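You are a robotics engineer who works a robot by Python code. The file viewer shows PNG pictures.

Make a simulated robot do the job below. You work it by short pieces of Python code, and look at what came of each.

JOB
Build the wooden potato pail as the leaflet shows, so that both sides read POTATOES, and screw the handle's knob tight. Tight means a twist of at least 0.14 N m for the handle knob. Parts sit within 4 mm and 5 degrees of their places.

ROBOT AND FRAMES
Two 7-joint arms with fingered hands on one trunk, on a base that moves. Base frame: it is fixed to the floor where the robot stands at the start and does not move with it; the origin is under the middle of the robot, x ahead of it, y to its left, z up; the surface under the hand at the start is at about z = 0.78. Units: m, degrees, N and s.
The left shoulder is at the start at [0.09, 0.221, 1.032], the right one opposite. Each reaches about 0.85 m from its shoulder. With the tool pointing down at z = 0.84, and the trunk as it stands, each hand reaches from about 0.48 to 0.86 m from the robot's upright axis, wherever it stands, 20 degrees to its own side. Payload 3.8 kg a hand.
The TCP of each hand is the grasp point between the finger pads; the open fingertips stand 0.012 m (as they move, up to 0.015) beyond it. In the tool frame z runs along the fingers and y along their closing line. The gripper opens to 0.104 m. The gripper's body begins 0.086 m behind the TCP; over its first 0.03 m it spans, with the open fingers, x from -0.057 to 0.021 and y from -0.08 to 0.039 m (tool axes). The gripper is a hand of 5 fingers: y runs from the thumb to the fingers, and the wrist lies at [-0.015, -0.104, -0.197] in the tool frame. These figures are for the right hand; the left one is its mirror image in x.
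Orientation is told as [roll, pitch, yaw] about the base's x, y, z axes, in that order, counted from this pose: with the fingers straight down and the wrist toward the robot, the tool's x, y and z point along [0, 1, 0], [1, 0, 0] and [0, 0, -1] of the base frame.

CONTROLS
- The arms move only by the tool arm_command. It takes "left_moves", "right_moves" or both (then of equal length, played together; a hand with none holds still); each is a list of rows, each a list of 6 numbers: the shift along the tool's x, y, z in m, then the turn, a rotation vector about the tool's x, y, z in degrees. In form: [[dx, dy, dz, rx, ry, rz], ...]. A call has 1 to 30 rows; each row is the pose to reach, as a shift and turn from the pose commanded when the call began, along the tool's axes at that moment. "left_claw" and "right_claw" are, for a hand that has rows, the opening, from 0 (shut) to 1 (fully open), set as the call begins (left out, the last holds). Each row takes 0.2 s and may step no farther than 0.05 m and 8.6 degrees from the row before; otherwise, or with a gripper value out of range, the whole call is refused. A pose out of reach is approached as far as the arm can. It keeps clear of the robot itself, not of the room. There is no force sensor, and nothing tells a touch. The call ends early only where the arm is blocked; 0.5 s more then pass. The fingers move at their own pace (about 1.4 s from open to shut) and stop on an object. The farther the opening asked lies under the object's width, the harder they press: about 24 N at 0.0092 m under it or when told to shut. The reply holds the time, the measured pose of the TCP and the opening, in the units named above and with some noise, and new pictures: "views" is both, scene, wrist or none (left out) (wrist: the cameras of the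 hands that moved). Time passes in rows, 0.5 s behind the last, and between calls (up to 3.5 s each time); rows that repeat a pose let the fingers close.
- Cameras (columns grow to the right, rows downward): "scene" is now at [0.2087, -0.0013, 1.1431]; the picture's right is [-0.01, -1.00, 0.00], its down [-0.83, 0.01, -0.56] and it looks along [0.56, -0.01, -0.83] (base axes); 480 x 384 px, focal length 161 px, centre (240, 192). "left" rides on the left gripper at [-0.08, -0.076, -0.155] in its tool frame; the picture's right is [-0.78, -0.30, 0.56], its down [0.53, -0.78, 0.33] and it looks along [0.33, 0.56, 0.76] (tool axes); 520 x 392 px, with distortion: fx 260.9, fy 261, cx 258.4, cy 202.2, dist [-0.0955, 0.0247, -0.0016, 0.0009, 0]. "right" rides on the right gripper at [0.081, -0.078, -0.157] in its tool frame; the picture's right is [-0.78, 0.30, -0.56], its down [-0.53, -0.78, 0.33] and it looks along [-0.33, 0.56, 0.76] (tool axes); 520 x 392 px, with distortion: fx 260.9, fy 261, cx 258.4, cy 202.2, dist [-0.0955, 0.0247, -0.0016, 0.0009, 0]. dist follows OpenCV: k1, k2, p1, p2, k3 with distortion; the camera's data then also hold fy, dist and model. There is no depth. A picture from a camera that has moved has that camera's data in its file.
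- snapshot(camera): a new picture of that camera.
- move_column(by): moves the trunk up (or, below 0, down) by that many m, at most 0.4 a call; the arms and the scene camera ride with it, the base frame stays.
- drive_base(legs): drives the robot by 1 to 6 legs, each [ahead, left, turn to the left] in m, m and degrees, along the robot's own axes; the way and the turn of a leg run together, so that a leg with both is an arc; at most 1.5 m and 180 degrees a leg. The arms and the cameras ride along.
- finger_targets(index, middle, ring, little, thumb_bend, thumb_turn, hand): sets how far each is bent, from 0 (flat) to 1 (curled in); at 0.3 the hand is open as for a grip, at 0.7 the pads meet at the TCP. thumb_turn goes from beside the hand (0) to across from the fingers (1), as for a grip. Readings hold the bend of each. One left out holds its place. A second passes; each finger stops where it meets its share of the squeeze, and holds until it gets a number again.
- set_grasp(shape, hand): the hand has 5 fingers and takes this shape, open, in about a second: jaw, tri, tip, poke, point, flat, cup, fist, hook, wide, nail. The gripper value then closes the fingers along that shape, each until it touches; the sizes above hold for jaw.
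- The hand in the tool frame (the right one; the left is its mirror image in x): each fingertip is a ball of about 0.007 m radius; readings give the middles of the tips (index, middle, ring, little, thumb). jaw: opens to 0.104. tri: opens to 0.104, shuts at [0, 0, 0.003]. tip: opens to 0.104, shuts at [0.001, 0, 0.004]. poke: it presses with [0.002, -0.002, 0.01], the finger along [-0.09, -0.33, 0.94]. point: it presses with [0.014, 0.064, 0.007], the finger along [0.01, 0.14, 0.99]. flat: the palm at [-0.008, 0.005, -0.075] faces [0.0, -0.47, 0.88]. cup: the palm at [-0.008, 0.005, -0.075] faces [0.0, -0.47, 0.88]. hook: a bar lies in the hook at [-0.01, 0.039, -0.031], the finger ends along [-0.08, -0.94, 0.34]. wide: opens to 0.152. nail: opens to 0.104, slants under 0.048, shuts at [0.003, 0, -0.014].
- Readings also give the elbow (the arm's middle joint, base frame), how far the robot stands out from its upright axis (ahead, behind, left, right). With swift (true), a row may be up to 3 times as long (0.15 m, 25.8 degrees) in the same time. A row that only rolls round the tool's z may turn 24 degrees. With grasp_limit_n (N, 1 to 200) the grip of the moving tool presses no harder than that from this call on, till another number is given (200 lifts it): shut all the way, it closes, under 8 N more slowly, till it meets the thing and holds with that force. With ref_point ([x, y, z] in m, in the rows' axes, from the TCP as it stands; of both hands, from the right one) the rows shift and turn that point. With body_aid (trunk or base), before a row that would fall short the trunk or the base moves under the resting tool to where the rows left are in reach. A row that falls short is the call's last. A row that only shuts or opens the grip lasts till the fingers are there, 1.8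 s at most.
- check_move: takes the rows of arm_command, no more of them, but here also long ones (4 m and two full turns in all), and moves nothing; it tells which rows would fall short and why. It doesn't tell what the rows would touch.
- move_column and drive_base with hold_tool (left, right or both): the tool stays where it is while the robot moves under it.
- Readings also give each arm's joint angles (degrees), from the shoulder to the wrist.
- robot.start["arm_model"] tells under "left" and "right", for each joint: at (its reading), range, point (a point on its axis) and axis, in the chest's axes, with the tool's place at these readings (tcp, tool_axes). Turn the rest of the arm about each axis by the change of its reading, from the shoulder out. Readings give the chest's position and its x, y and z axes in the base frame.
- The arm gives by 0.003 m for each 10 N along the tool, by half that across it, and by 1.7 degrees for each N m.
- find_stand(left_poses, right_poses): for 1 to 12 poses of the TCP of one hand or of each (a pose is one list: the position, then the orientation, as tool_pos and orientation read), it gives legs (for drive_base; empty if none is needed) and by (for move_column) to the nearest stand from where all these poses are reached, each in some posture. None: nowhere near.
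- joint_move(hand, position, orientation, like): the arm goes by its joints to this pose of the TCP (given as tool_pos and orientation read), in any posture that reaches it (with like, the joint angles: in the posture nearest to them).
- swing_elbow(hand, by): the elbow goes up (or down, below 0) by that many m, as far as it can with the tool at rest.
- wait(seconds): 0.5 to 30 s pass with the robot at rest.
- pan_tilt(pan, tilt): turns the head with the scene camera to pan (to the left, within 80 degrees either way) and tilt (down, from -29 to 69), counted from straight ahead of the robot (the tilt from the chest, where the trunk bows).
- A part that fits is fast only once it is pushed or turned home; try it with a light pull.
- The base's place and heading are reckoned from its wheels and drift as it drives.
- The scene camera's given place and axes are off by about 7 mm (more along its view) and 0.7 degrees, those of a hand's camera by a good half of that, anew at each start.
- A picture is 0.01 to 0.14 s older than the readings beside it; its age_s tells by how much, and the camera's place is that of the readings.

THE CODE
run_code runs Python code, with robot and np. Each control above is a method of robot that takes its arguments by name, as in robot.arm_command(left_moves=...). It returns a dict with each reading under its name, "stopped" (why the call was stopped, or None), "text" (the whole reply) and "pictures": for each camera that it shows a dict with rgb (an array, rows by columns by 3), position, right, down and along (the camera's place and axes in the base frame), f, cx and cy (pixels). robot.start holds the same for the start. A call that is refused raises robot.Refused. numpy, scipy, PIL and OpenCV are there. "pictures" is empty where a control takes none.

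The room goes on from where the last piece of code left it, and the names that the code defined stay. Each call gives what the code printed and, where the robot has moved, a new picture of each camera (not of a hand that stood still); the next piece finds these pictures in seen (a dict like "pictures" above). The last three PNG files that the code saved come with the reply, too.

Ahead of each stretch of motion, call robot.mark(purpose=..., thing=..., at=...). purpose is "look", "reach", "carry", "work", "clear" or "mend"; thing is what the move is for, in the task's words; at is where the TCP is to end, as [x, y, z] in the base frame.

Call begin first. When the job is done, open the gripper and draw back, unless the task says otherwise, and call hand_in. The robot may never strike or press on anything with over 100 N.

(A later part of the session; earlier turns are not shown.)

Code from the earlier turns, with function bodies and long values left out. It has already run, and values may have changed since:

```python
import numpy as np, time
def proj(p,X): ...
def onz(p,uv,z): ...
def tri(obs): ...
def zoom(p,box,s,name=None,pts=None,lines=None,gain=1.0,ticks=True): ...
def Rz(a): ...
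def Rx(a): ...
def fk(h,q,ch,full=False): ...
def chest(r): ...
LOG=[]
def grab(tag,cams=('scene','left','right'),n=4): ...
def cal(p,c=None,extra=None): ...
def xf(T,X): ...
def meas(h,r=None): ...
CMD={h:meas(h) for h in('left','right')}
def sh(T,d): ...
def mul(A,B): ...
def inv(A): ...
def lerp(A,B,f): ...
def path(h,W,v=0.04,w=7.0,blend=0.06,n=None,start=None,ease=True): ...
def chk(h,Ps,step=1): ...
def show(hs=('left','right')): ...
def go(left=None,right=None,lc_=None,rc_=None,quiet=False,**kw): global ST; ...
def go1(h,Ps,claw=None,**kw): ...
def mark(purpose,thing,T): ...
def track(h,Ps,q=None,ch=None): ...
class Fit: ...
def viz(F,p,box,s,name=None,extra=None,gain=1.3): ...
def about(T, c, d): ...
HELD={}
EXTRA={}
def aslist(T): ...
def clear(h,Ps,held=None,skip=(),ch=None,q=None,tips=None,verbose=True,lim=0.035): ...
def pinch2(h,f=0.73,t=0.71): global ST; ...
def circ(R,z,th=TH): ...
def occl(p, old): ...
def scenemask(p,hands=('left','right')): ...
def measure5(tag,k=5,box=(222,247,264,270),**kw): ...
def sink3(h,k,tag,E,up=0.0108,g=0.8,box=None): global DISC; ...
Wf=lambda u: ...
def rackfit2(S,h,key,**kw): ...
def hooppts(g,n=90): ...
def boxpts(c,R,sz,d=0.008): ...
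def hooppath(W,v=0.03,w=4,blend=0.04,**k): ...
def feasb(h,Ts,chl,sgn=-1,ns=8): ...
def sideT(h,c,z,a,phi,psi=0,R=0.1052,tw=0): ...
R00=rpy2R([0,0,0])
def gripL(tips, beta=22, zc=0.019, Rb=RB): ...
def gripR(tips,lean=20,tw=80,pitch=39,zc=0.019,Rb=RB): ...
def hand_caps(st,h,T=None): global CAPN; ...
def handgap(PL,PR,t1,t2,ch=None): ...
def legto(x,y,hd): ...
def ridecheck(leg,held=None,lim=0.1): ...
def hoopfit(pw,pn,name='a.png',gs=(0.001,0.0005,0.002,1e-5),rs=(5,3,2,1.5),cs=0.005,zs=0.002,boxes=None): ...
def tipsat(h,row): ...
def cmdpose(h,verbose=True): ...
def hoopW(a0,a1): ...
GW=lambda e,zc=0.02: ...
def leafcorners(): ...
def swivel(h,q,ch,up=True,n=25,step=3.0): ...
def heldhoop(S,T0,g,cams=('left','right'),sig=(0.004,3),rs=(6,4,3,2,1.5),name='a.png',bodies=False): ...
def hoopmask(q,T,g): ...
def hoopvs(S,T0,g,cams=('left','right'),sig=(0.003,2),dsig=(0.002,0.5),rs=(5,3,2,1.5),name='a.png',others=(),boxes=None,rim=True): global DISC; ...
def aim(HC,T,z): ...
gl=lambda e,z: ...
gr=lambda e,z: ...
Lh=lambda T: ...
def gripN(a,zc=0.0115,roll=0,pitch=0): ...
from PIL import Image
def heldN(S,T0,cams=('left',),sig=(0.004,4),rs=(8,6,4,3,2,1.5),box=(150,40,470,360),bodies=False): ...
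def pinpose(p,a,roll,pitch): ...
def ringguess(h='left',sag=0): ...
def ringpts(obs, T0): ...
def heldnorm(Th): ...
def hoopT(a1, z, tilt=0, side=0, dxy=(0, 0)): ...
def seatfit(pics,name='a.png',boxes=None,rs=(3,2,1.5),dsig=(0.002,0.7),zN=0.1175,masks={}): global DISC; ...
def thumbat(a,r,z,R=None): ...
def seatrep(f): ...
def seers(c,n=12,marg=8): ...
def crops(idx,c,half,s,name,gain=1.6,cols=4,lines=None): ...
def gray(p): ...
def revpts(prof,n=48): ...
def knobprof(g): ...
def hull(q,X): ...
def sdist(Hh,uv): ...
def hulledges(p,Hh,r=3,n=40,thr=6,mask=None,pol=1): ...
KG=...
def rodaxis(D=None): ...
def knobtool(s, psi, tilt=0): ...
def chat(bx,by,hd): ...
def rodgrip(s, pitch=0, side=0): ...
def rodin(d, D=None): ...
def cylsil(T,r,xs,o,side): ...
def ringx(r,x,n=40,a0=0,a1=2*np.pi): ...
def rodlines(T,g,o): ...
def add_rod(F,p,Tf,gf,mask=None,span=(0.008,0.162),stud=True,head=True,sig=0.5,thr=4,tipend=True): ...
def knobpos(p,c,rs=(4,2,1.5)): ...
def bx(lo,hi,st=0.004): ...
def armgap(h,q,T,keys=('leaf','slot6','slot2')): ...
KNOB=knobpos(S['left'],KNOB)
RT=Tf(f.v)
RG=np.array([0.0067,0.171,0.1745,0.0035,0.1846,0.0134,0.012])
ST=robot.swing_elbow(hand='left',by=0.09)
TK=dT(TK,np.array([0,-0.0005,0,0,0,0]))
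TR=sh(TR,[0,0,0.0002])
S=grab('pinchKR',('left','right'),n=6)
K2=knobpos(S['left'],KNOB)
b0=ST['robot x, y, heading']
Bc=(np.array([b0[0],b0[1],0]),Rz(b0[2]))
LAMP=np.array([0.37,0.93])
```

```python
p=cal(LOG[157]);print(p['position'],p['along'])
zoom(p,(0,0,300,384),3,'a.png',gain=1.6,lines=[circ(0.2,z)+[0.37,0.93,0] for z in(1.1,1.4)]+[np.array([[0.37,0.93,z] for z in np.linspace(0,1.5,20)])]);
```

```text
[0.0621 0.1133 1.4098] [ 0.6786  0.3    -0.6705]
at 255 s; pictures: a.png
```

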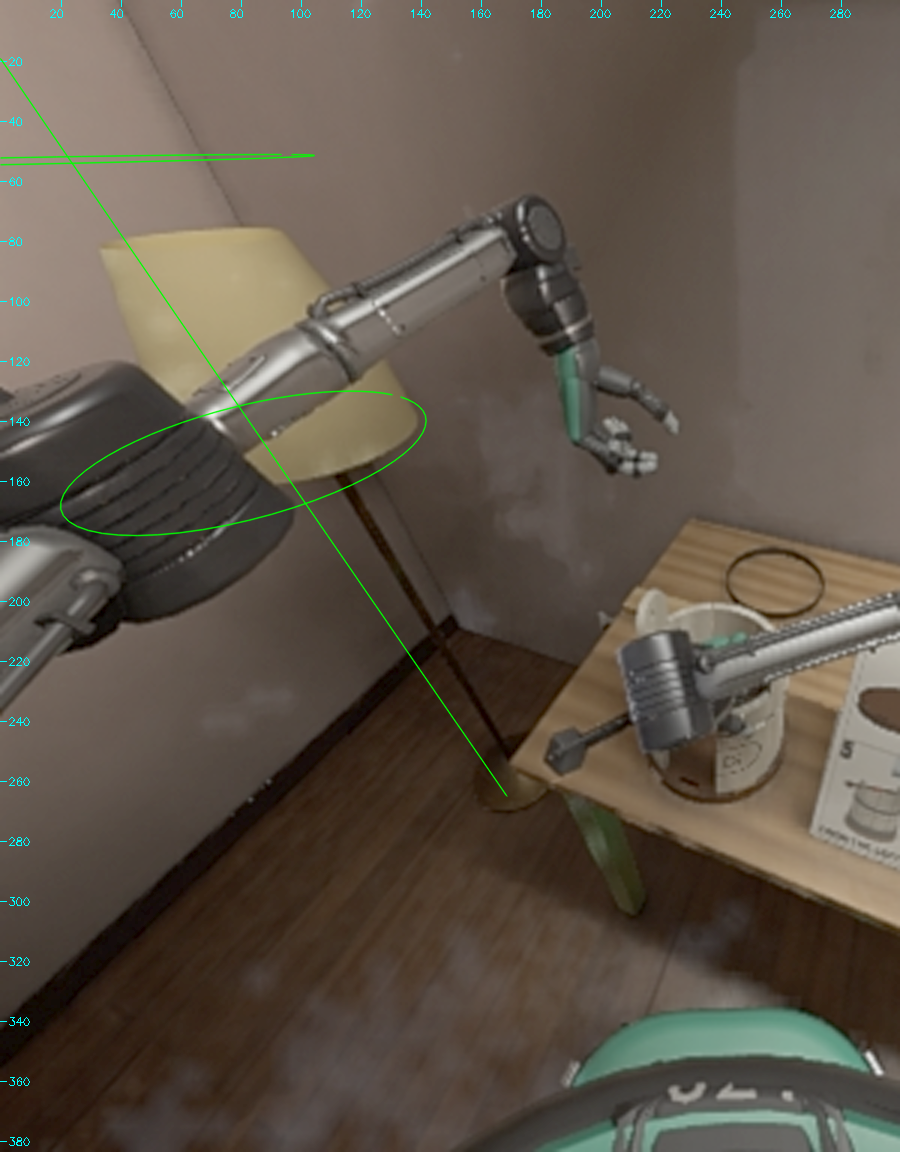

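```python
BS=(-0.09,0.20,0);BB=(np.array([BS[0],BS[1],0]),Rz(BS[2]));back=mul(Bc,inv(BB))
for k in('knob',):EXTRA.pop(k,None)
EXTRA['lamp']=np.vstack([circ(0.17-0.25*(z-1.1),z)+[0.44,0.94,0] for z in np.arange(1.09,1.35,0.03)])
def rodpts(g=None):
    g=RG;return np.vstack([ringx(g[0],x,8) for x in np.arange(0,g[1],0.008)]+[ringx(g[3],g[4],6),ringx(g[5],0,12),ringx(g[5],-0.012,12),ringx(0.008,-0.017,8)])
KP=revpts(knobprof(KG),12)
gR=inv(HELD['right']);gK=inv(HELD['left'])
def rodtool(d,pit,D=None): return mul(mul(rodin(d,D),(np.zeros(3),Rx(pit))),gR)
CMD['left']=cmdpose('left',False);CMD['right']=cmdpose('right',False)
TLc=mul(back,sh(knobtool(0.16,-60),[0.0,0,0.115]));TRc=mul(back,sh(rodtool(0.29,15),[-0.125,0,-0.005]));print(np.round(aslist(TLc),3),np.round(aslist(TRc),3))
L0=CMD['left'];R0=CMD['right']
PL=path('left',[sh(L0,[0,0,0.04]),(np.array([0.69,-0.10,1.03]),lerp(L0,TLc,0.3)[1]),TLc],v=0.04,w=7,blend=0.06,n=20)
PR=path('right',[sh(R0,[0,0,0.035]),(np.array([0.375,-0.49,0.92]),lerp(R0,TRc,0.4)[1]),TRc],v=0.03,w=7,blend=0.04,n=20)
bl,tl=clear('left',PL,held=KP,lim=0.07);br,tr=clear('right',PR,held=rodpts(),lim=0.07,skip=('vblock','table'))
print(chk('left',PL)[:60]);print(chk('right',PR)[:60]);print([np.round(q) for q,e in tl[::4]+tl[-1:]]);print([np.round(q) for q,e in tr[::4]+tr[-1:]])
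# insertion clearances
c_=chat(*BS)
for pit in(0,15,25,35):
    Ts=[rodtool(d,pit) for d in(0.21,0.17,0.13,0.09)];mg,q=feasb('right',Ts,[c_],-1,12);clear('right',Ts,held=rodpts(),ch=c_,q=q[0,0],lim=0.04)
```

```text
[  0.563  -0.028   1.107 -90.     60.     -9.801] [ 0.361 -0.465  0.989 -0.1   14.8   -9.874]
left 20 rows; ik err 0.0 q end [ 73.  83. -73. 104. 138. -53.  78.] | table-held 11@0, table-thb 14@0, leaf-fore1 48@0
right 20 rows; ik err 0.0 q end [ 88.  81. -86. 135.  70. -75.  54.] | leaf-held 54@16, leaf-wrist 58@0, rackR-held 61@0
every row is in reach
left fingertips at the last pose, as n
every row is in reach
right fingertips at the last pose, as 
[array([  85.,   21., -119.,   54.,   68.,  -32.,   57.]), array([  93.,   38., -103.,   72.,   79.,  -49.,   52.]), array([ 95.,  50., -90.,  80.,  96., -61.,  57.]), array([ 88.,  62., -82.,  88., 110., -62.,  67.]), array([ 79.,  76., -75.,  98., 128., -57.,  75.]), array([ 73.,  83., -73., 104., 138., -53.,  78.])]
[array([  80.,   49., -109.,  108.,   48.,  -95.,  144.]), array([  83.,   59., -104.,  121.,   47.,  -97.,  130.]), array([  86.,   69., -100.,  131.,   47.,  -91.,  110.]), array([ 87.,  76., -95., 135.,  53., -84.,  88.]), array([ 88.,  80., -89., 135.,  63., -77.,  66.]), array([ 88.,  81., -86., 135.,  70., -75.,  54.])]
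right 4 rows; ik err 0.0 q end [ 61.  31. -61. 114.  33. -94.  62.] | slot6-held 3@1, leaf-f1 4@0, slot6-f0 11@3, leaf-held 14@0, slot7-f0 40@3
right 4 rows; ik err 0.0 q end [ 91.  33. -88. 101.  67. -82.  67.] | leaf-f1 -7@0, slot6-held 3@1, slot6-f0 10@3, leaf-held 14@0, slot7-f0 38@3
right 4 rows; ik err 0.0 q end [ 94.  29. -90.  91.  79. -84.  61.] | leaf-f1 -9@0, slot6-held 3@1, slot6-f0 10@3, leaf-held 14@0, slot7-f0 38@3, hoopN-f0 40@3
right 4 rows; ik err 0.0 q end [ 97.  24. -95.  79.  91. -86.  54.] | leaf-palm -14@2, slot6-held 3@1, slot6-f0 10@3, leaf-held 14@0, slot7-f0 36@3, hoopN-f0 38@3
at 255 s; pictures: scene
```

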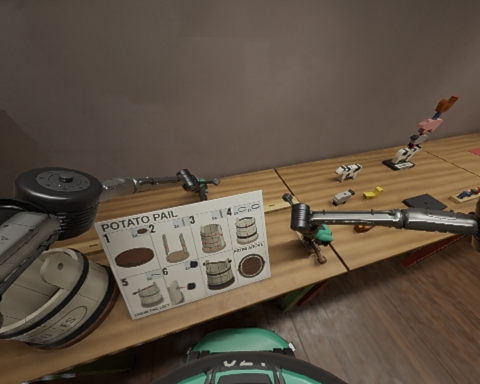

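```python
for pit in(-10,-20,-30):
    Ts=[rodtool(d,pit) for d in(0.21,0.17,0.13,0.09)];mg,q=feasb('right',Ts,[c_],-1,12);print(mg,np.round(q[0,0]));clear('right',Ts,held=rodpts(),ch=c_,q=q[0,0],lim=0.04)
mark('carry','handle rod and knob',rodtool(0.2,-20))
go(left=PL,right=PR)
print(ST['left_fingertips'],ST['left_opening'],ST['right_fingertips'],ST['left_elbow'],ST['right_elbow'])
S=grab('liftKR',n=6)
leg=legto(*BS);print(leg);ridecheck(leg,{'left':xf(mul(meas('left'),HELD['left']),KP),'right':xf(mul(meas('right'),HELD['right']),rodpts())},lim=0.1)
Th=mul(meas('right'),HELD['right']);Tk=mul(meas('left'),HELD['left'])
zoom(cal(S['left']),(190,170,340,320),6,'a.png',gain=1.6,lines=[xf(Tk,circ(r,z)) for r,z in knobprof(KG)[:2]]);
zoom(cal(S['right']),(40,120,360,340),4.5,'b.png',gain=1.4,lines=rodlines(Th,RG,cal(S['right'])['position']));
```

```text
[[17.4058 18.59   20.7922 23.9651]] [ 42.  52. -43. 127.  28. -80.  53.]
right 4 rows; ik err 0.0 q end [ 51.  30. -56. 120.  17. -93.  60.] | slot6-held 3@1, leaf-f0 7@0, slot6-f0 11@3, leaf-held 14@0
[[12.4805 13.7195 16.0131 19.3013]] [ 40.  58. -48. 132.  16. -72.  62.]
right 4 rows; ik err 0.0 q end [ 47.  33. -59. 125.   4. -88.  63.] | slot6-held 3@3, leaf-f0 8@0, slot6-f0 11@3, leaf-held 14@0
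[[ 9.7434 11.0183 13.3727 16.7357]] [ 21.  52. -36. 134.  -1. -66.  60.]
right 4 rows; ik err 0.0 q end [ 30.  28. -51. 127. -16. -80.  56.] | slot6-held 3@1, leaf-f0 9@0, slot6-f0 11@3, leaf-held 14@0, slot5-thb 39@3
t 259.1 stopped None base [0.0479, -0.1499, -12.2] chest [0.0369, -0.148, 1.2227]
Traceback (most recent call last):
  File "code15", line 61, in go
    if not quiet:show(Ps)
                 ~~~~^^^^
  File "code15", line 46, in show
    m=meas(h);print(' ',h,ST[h+'_tool_pos'],ST[h+'_orientation'],'open',ST[h+'_opening'],'err mm',np.round((m[0]-CMD[h][0])*1e3,1),'deg',np.round(np.degrees(Rot.from_matrix(m[1]@CMD[h][1].T).as_rotvec()),1),'q',ST[h+'_joint angles'])
  File "code15", line 5, in meas
    r=r or ST;return (np.array(r[h+'_tool_pos'],float),rpy2R(r[h+'_orientation']))
                                                       ~~~~~^^^^^^^^^^^^^^^^^^^^^
  File "code6", line 4, in rpy2R
    def rpy2R(o): return Rot.from_euler('xyz',o,degrees=True).as_matrix()@R0
                         ~~~~~~~~~~~~~~~~~~~~~~~~~~~~~~~~~~~~~~~~~~~~~~~~^~~
ValueError: setting an array element with a sequence. The requested array has an inhomogeneous shape after 2 dimensions. The detected shape was (2, 3) + inhomogeneous part.
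at 259 s; pictures: scene, right, left
```

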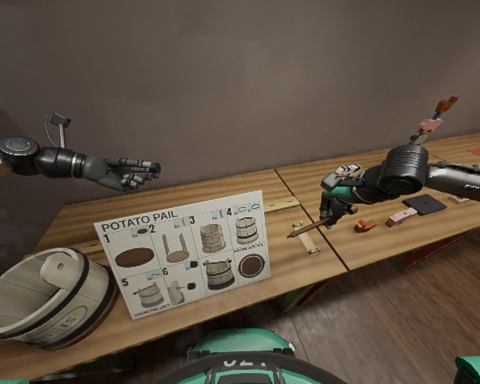

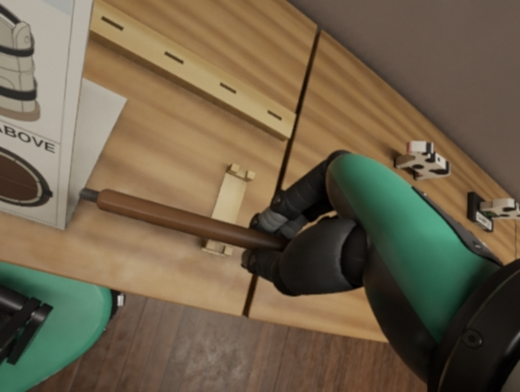

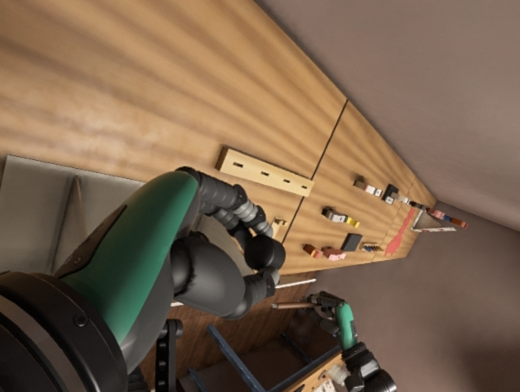

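```python
R0=np.array([[0,1,0],[1,0,0],[0,0,-1.]]);print(R00 if 'R00' in globals() else None)
show({'left':0,'right':0})
print(ST['left_fingertips'],ST['left_opening']);print(ST['right_fingertips'],ST['right_bend'],ST['right_opening'],ST['left_elbow'],ST['right_elbow'])
S=grab('liftKR',n=6)
Th=mul(meas('right'),HELD['right']);Tk=mul(meas('left'),HELD['left'])
Image.fromarray(np.hstack([zoom(cal(S['left']),(190,170,400,340),5,gain=1.6,lines=[xf(Tk,circ(r,z)) for r,z in knobprof(KG)[:2]]+rodlines(Th,RG,cal(S['left'])['position'])),zoom(cal(S['scene']),(275,180,360,265),10,gain=1.5,lines=rodlines(Th,RG,cal(S['scene'])['position']))])).save('a.png')
zoom(cal(S['right']),(40,120,360,340),5,'b.png',gain=1.7,lines=rodlines(Th,RG,cal(S['right'])['position']));
```

```text
[[ 0.  1.  0.]
 [ 1.  0.  0.]
 [ 0.  0. -1.]]
t 259.1 stopped None base [0.0479, -0.1499, -12.2] chest [0.0369, -0.148, 1.2227]
  left [0.5609, -0.0286, 1.1086] [-89.9, 60.0, -9.9] open 0.0212 err mm [-2.1 -0.6  1.6] deg [ 0.  -0.  -0.2] q [98.7, 84.0, -99.5, 104.8, 142.1, -51.0, 75.5]
  right [0.3609, -0.4644, 0.989] [0.1, 14.7, -9.7] open 0.0 err mm [-0.2  0.9  0.1] deg [ 0.2 -0.1  0.1] q [103.2, 81.3, -102.0, 134.9, 70.8, -73.2, 54.6]
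[[-0.0082, 0.0166, 0.0033], [0.008, 0.0162, 0.003], [0.0248, -0.0046, -0.0668], [0.0364, -0.0056, -0.0702], [0.0006, -0.0167, 0.0022]] 0.0212
[[0.0069, 0.006, 0.0051], [-0.0103, 0.0024, 0.0024], [-0.025, -0.0069, -0.0546], [-0.0362, -0.0075, -0.062], [0.0001, -0.0059, 0.0025]] [0.68, 0.72, 0.95, 0.96, 0.7, 1.0] 0.0 [0.2404, 0.3279, 1.2216] [0.0427, -0.6664, 1.225]
at 259 s; pictures: a.png, b.png
```

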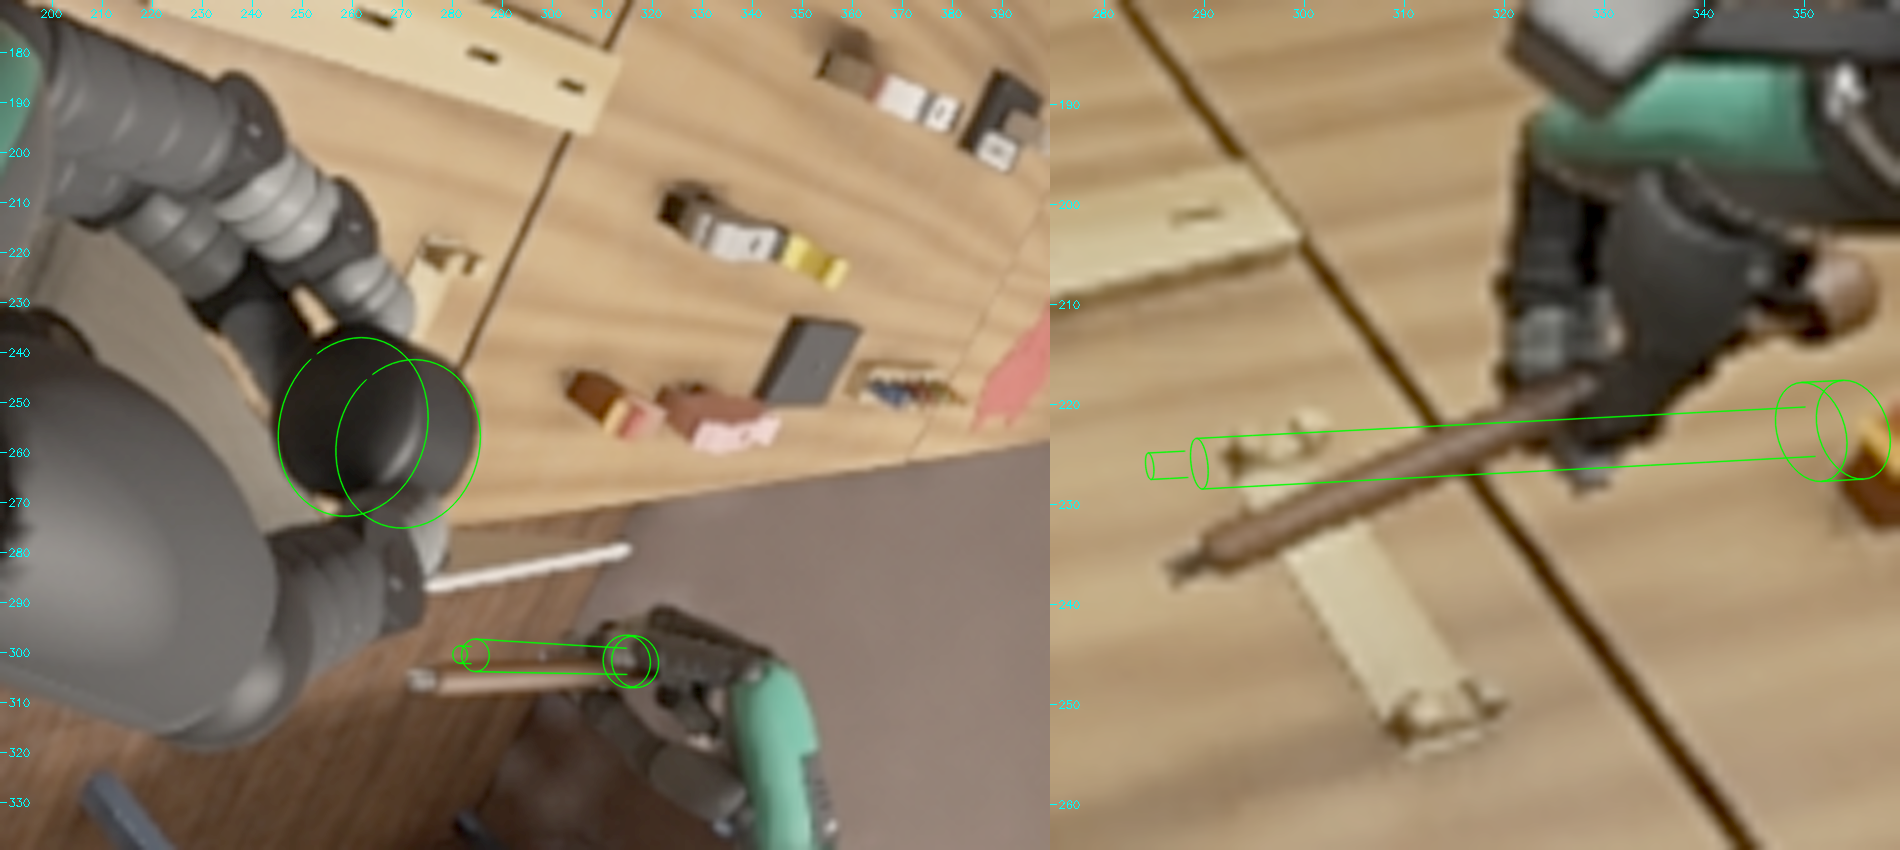

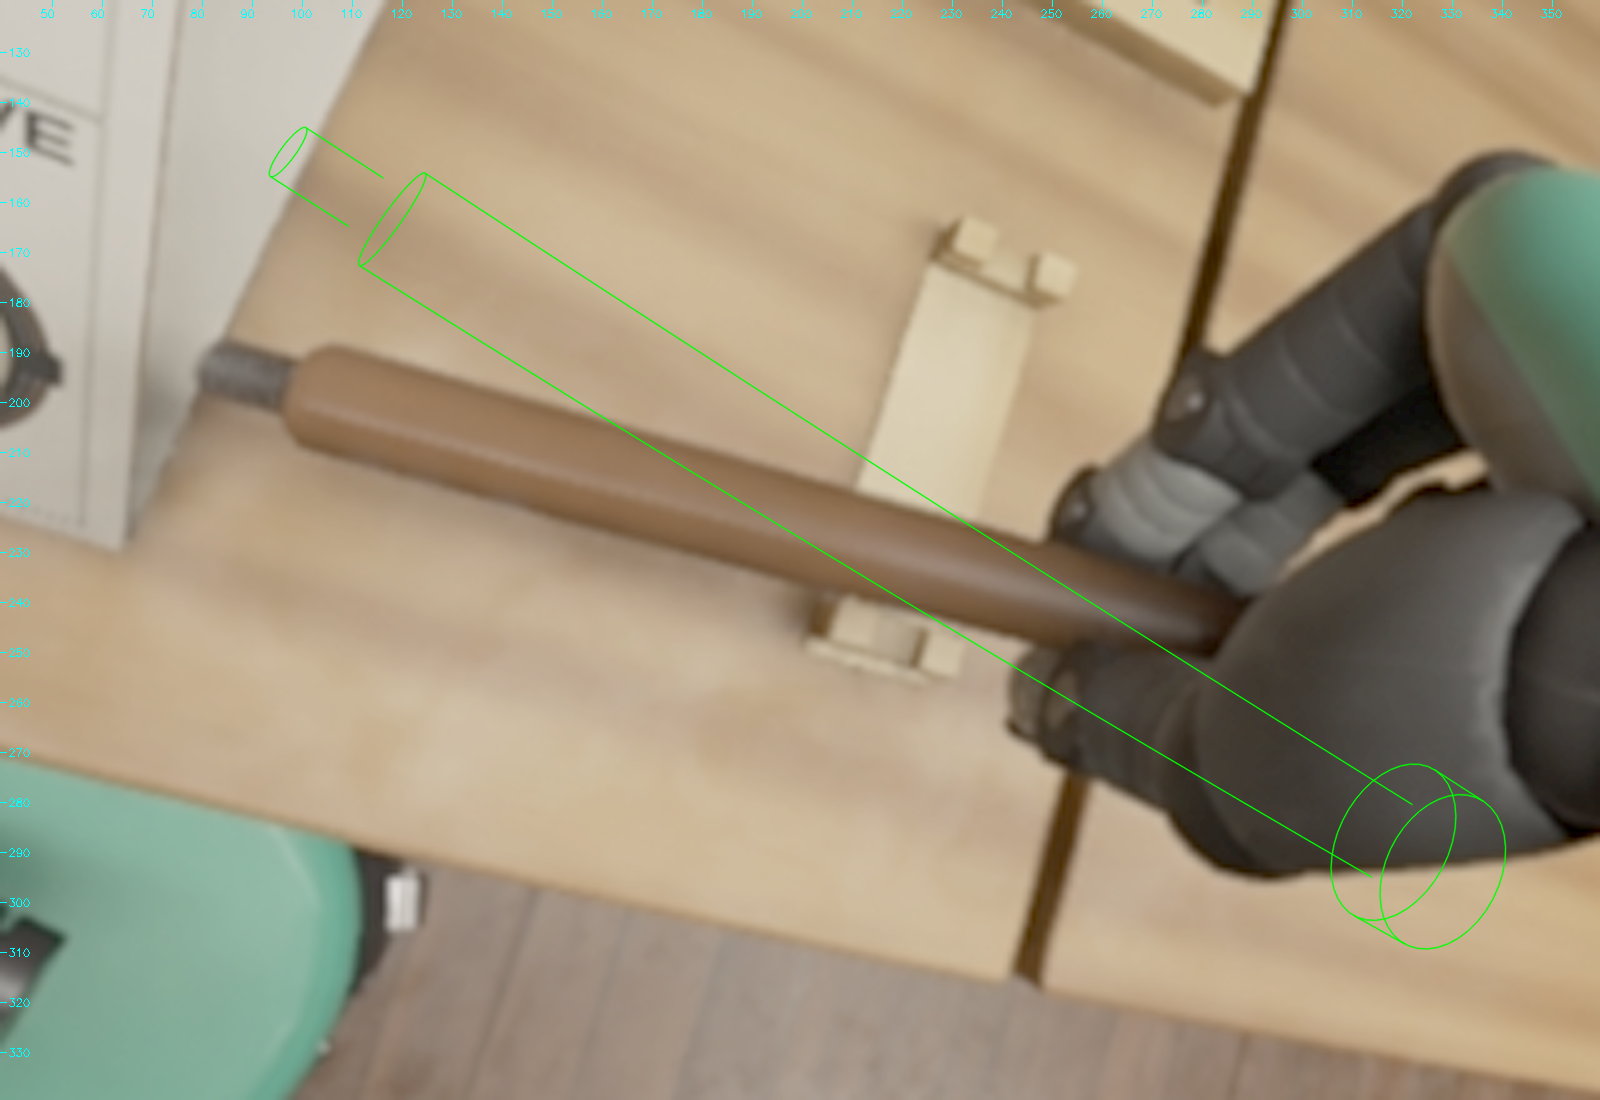

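```python
def rodT(A,B,ref=None):
    x=(A-B)/np.linalg.norm(A-B);z=np.array([0,0,1.]) if ref is None else ref;y=np.cross(z,x);y/=np.linalg.norm(y);return (A-x*RG[4],np.c_[x,y,np.cross(x,y)])
A=tri([(cal(S['right']),np.array([82,194])),(cal(S['scene']),np.array([286.8,236.9])),(cal(S['left']),np.array([272,305.5]))]);print(A)
B=onz(cal(S['scene']),np.array([351,209.5]),1.0)
T0=rodT(A[0],B)
def rodfit(T0,pics,spans,sig=(0.004,4),rs=(6,4,3,2,1.5),heads=None,pts=(),masks=None):
    f=Fit();f.add('d',np.zeros(6),np.r_[[sig[0]]*3,1e-6,np.radians([sig[1]]*2)]);Tf=lambda v:about(T0,[0.1,0,0],v['d'])
    for r_ in rs:
        f.terms=[]
        for i,(p,sp) in enumerate(zip(pics,spans)):add_rod(f,p,Tf,lambda v:RG,span=sp,head=bool(heads and heads[i]),mask=occl(p,0) if p['cam']!='scene' else None,sig=0.5 if p['cam']!='scene' else 0.7)
        for p,x,uv in pts:f.pt(p,(lambda x:lambda v:xf(Tf(v),np.array([x,0,0])))(x),uv,0.8)
        f.search(r_);f.solve(2)
    print('rod off',np.round(f.v['d'][:3]*1e3,1),np.round(np.degrees(f.v['d'][4:]),1),'sd',np.round(f.sd['d'][:3]*1e3,1),np.round(np.degrees(f.sd['d'][4:]),1),'rms',round(f.rms,2));return Tf(f.v),f
T,f=rodfit(T0,[S['right'],S['scene'],S['left']],[(0.08,0.165),(0.09,0.165),(0.09,0.165)],sig=(0.006,8),rs=(10,7,5,3,2,1.5),pts=[(S['scene'],-0.008,(353.3,208.8))])
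Hr=mul(inv(meas('right')),T);print('axis in tool',np.round(Hr[1][:,0],3),'at x=0:',np.round(Hr[0]-Hr[1][:,0]*Hr[0][0]/Hr[1][0,0],4),'s',-Hr[0][0]/Hr[1][0,0])
print('tips in rod frame',np.round(xf(inv(Hr),np.array(ST['right_fingertips'])[[0,1,4]]),4))
Image.fromarray(np.hstack([viz(f,S['left'],(255,270,355,340),9,extra=rodlines(T,RG,f.cam(S['left'])['position']))[:630],viz(f,S['scene'],(275,190,365,253),10,extra=rodlines(T,RG,f.cam(S['scene'])['position']))])).save('a.png')
viz(f,S['right'],(60,140,360,320),5,'b.png',extra=rodlines(T,RG,f.cam(S['right'])['position']));
```

```text
(array([ 0.3559, -0.3465,  0.9727]), [array([-1. , -1.9]), array([0.6, 0.1]), array([-0.3, -0.1])])
rod off [-1.4  3.5 10.8] [ 5.3 -2.4] sd [0.9 0.7 1.1] [0.5 0.1] rms 0.39
axis in tool [ 0.943 -0.178  0.28 ] at x=0: [ 0.      0.0013 -0.0147] s 0.0638046829033469
tips in rod frame [[ 0.075  -0.0011 -0.0183]
 [ 0.0587  0.0059 -0.0184]
 [ 0.07    0.0111 -0.0137]]
at 259 s; pictures: a.png, b.png
```

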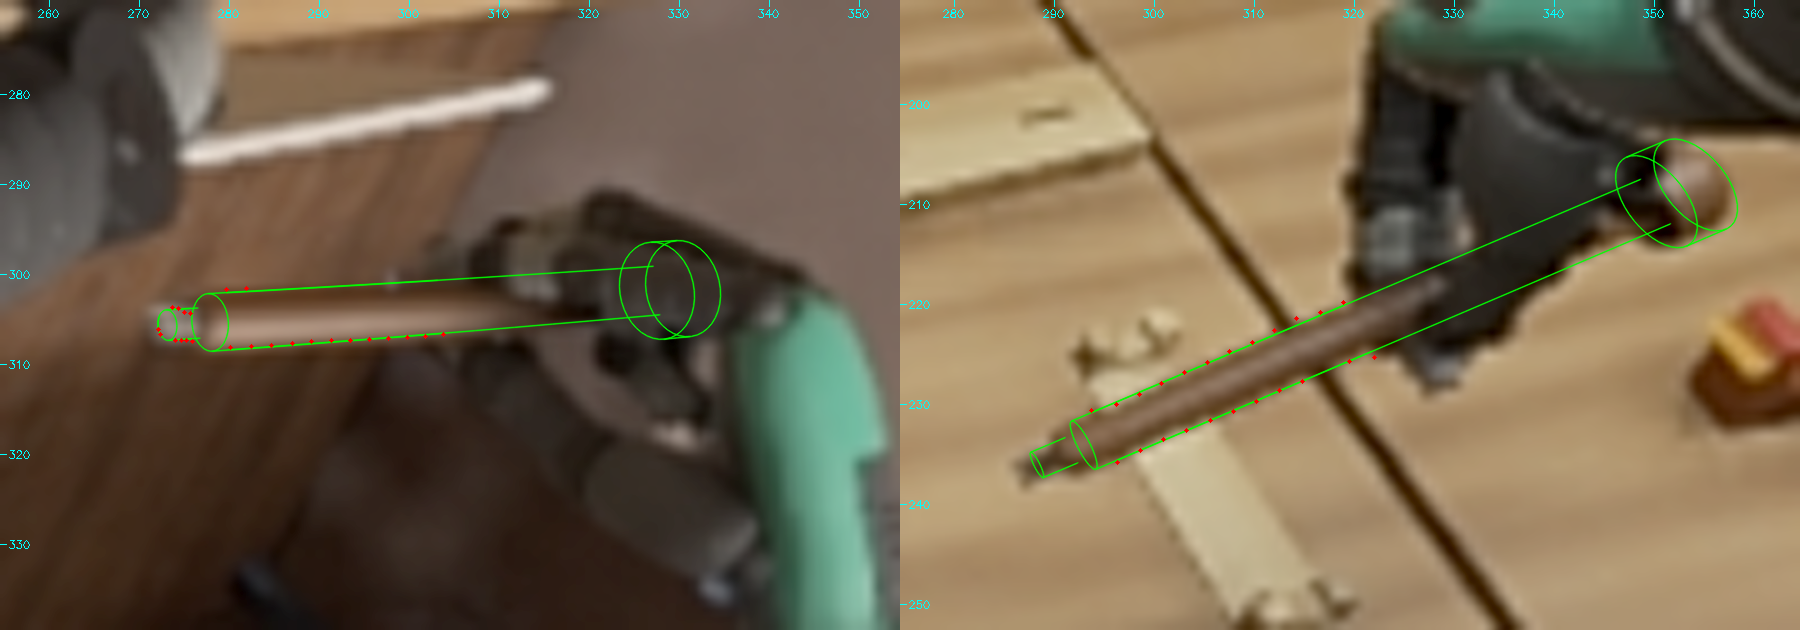

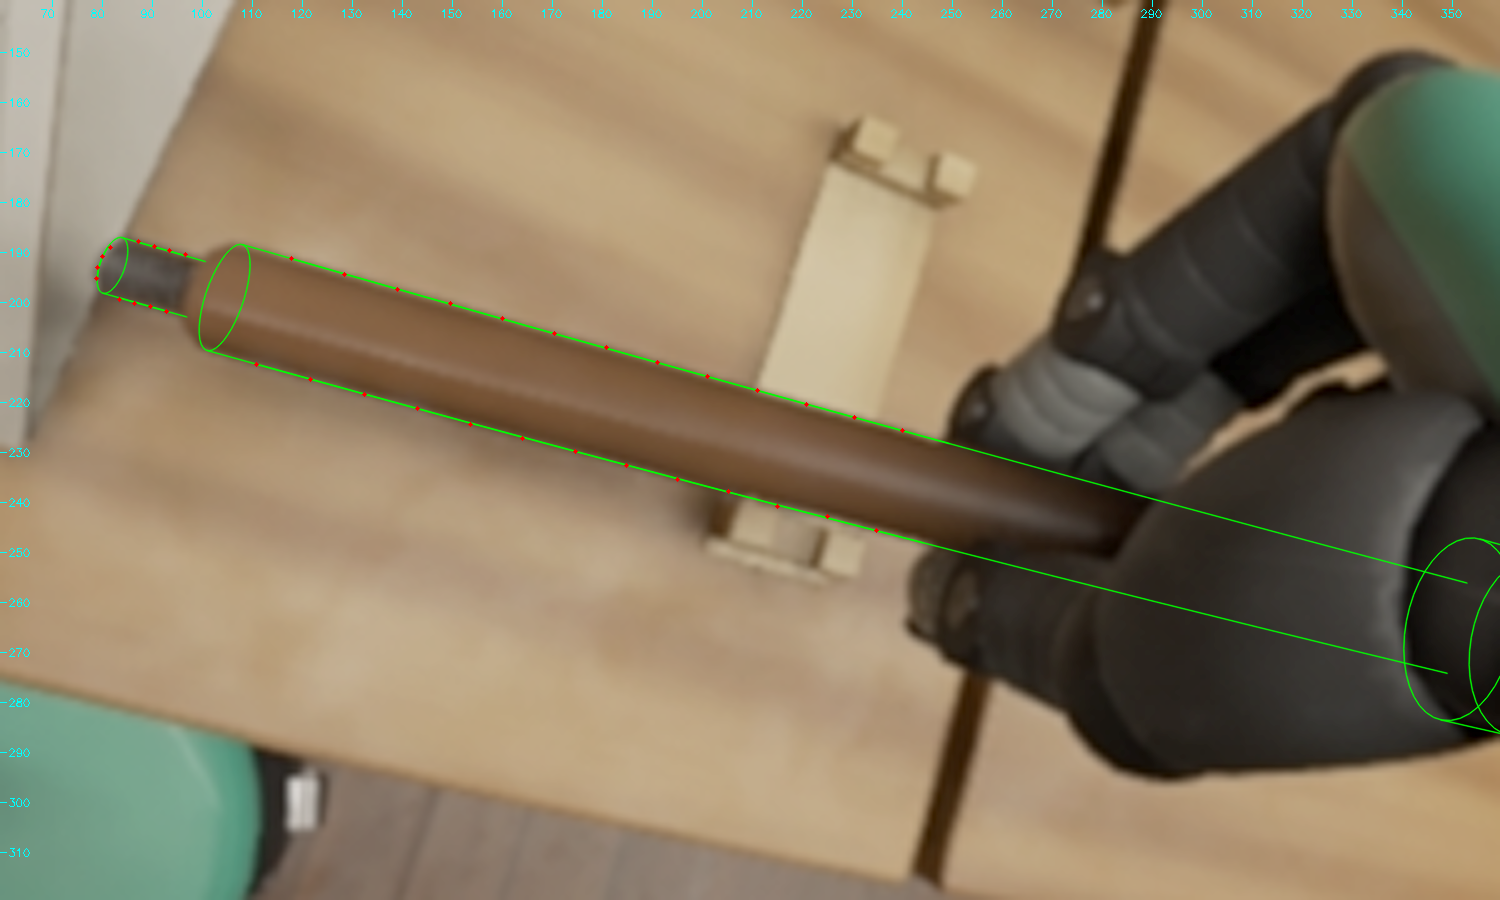

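```python
HELD['right']=Hr;gR=inv(Hr)
def bestroll(Tr,g,zt=np.array([0,0,-1.])):
    ph=np.arange(-180,180,1.);s=[(Tr[1]@Rx(p)@g[1])[:,2]@zt for p in ph];return mul(mul(Tr,(np.zeros(3),Rx(ph[int(np.argmax(s))]))),g)
TB=bestroll(sh(RT,[0,0,0.008]),gR);print(np.round(aslist(TB),3))
CMD['right']=cmdpose('right')
C0=CMD['right'];hov=sh(TB,[0,0,0.022])
PR=path('right',[(np.array([0.385,-0.49,0.91]),lerp(C0,hov,0.7)[1]),hov],v=0.025,w=6,blend=0.05)
clear('right',PR+[TB],held=rodpts(),lim=0.05);print(chk('right',PR+[TB])[:200])
```

```text
[  0.409  -0.497   0.798  15.928   3.22  -97.804]
right commanded - believed (array([-0. ,  0.3,  0.1]), array([0.  , 0.01, 0.01])) measured - commanded (array([-0.2,  0.7,  0. ]), array([ 0.17, -0.14,  0.12]))
right 19 rows; ik err 0.0 q end [ 58.  54. -89. 112.  30. -96. 158.] | vblock-f1 -0@18, vblock-held 2@18, table-f1 5@18, table-held 21@18
every row is in reach
right fingertips at the last pose, as now bent (base frame): [[0.417, -0.504, 0.794], [0.4, -0.497, 0.793], [0.371, -0.487, 0.844], [0.358, -0.485, 0.847], [0.412, -0.491, 0.795]
at 259 s; pictures: scene
```

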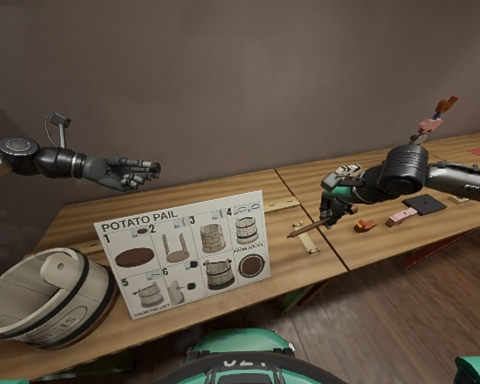

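```python
mark('mend','handle rod',TB)
go1('right',PR);print(ST['right_fingertips'],ST['right_bend'])
S=grab('backR',n=6)
T,f=rodfit(mul(meas('right'),HELD['right']),[S['right'],S['scene']],[(0.08,0.165),(0.10,0.165)],sig=(0.003,4),rs=(8,5,3,2,1.5))
print('rod vs seat: head, tip',np.round(xf(inv(RT),xf(T,np.array([[0,0,0],[RG[4],0,0]]))),4))
Image.fromarray(viz(f,S['right'],(40,120,360,340),5,extra=rodlines(T,RG,f.cam(S['right'])['position'])+[proj(f.cam(S['right']),l) for l in rodlines(RT,RG,f.cam(S['right'])['position'])[:0]])).save('a.png') if False else None
zoom(f.cam(S['right']),(40,120,360,340),5,'a.png',gain=1.5,lines=rodlines(T,RG,f.cam(S['right'])['position'])+[(l,2) for l in rodlines(RT,RG,f.cam(S['right'])['position'])]);
zoom(f.cam(S['scene']),(270,180,360,280),9,'b.png',gain=1.5,lines=rodlines(T,RG,f.cam(S['scene'])['position']));
```

```text
t 263.1 stopped None base [0.0479, -0.1499, -12.2] chest [0.0364, -0.1479, 1.2236]
  right [0.4114, -0.4976, 0.8183] [16.2, 3.0, -97.8] open 0.0 err mm [ 2.4 -0.9 -1.3] deg [-0.3 -0.2 -0. ] q [77.4, 52.9, -109.2, 113.9, 39.5, -92.3, 165.1]
[[0.0075, 0.0041, 0.0039], [-0.0097, 0.0011, 0.0025], [-0.025, -0.0069, -0.0546], [-0.0362, -0.0075, -0.062], [-0.0002, -0.0076, 0.0026]] [0.7, 0.72, 0.95, 0.96, 0.71, 1.0]
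rod off [0.3 4.6 0.5] [ 0.4 -3.2] sd [3.  0.9 2.2] [3.2 0.3] rms 1.16
rod vs seat: head, tip [[ 0.0027  0.0091  0.0269]
 [ 0.187  -0.0011  0.0291]]
at 263 s; pictures: scene, right, a.png, b.png
```

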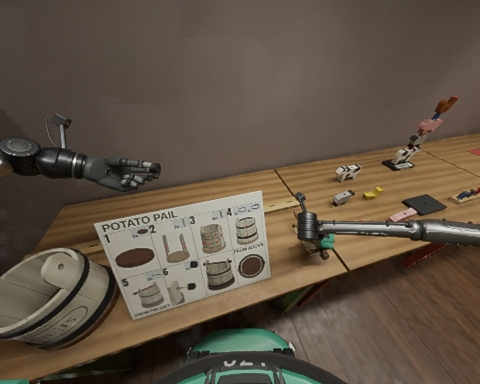

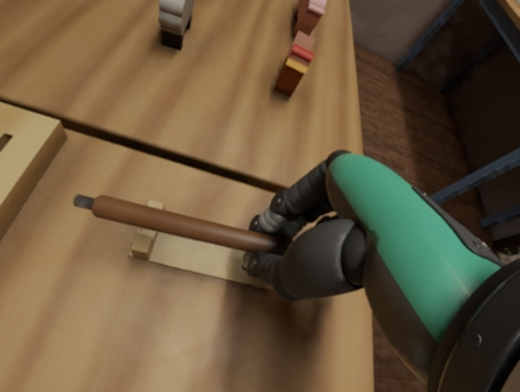

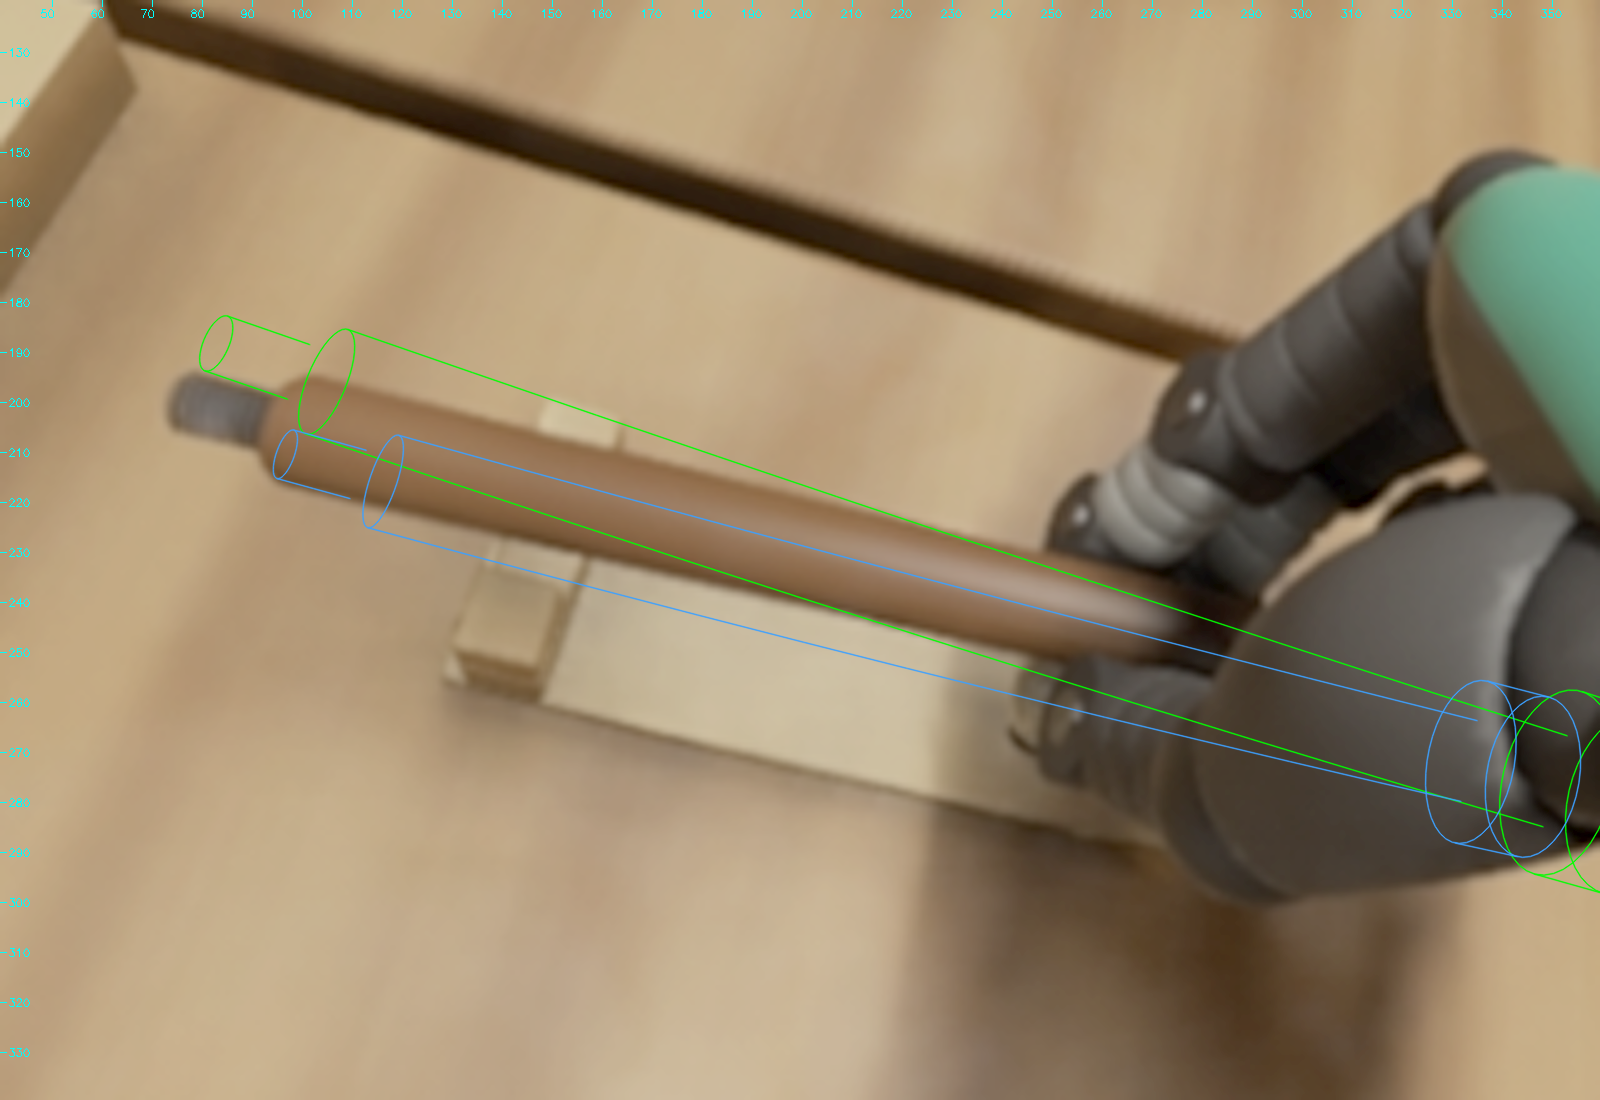

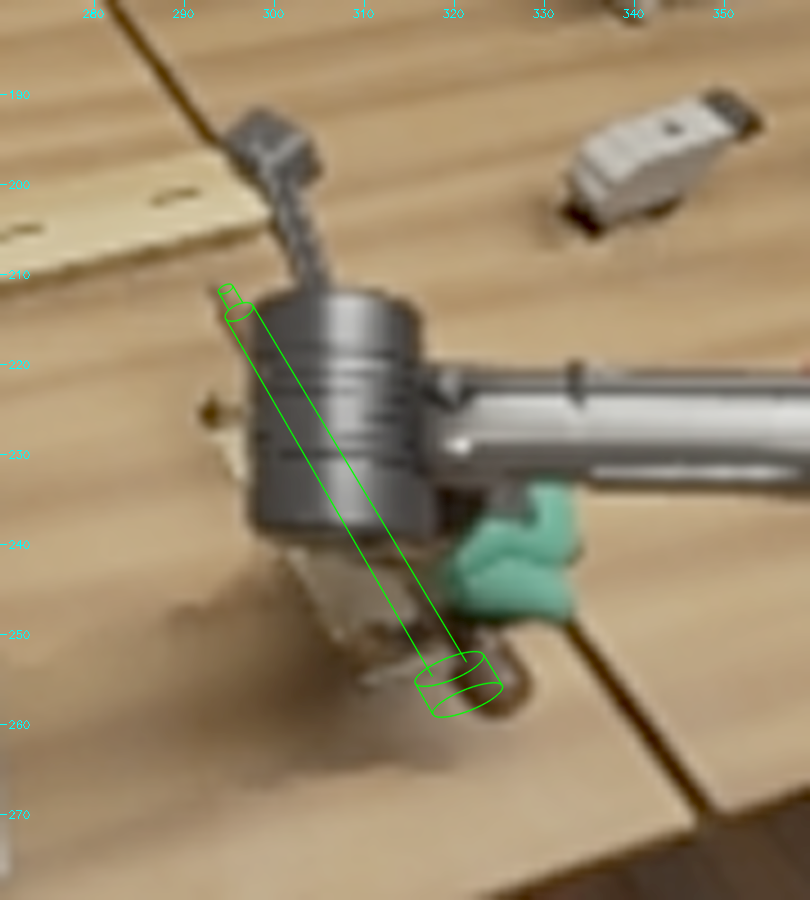

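```python
T0=about(mul(meas('right'),HELD['right']),[0.066,0,0],np.r_[0,0.001,0,0,0,np.radians(2.5)])
T,f=rodfit(T0,[S['right']],[(0.08,0.165)],sig=(0.003,4),rs=(6,4,3,2,1.5),pts=[(S['scene'],-0.008,(323.8,254.6)),(S['right'],RG[4],(76.5,200.5))])
print('rod vs seat: head, tip',np.round(xf(inv(RT),xf(T,np.array([[0,0,0],[RG[4],0,0]]))),4))
zoom(f.cam(S['right']),(40,120,360,340),5,'a.png',gain=1.5,lines=rodlines(T,RG,f.cam(S['right'])['position'])+[(l,2) for l in rodlines(RT,RG,f.cam(S['right'])['position'])]);
```

```text
rod off [0.3 1.7 1.8] [-1.1 -0.5] sd [1.1 0.9 1.7] [1.8 0.2] rms 0.26
rod vs seat: head, tip [[ 0.0025 -0.0004  0.0281]
 [ 0.187   0.0068  0.0305]]
at 263 s; pictures: a.png
```

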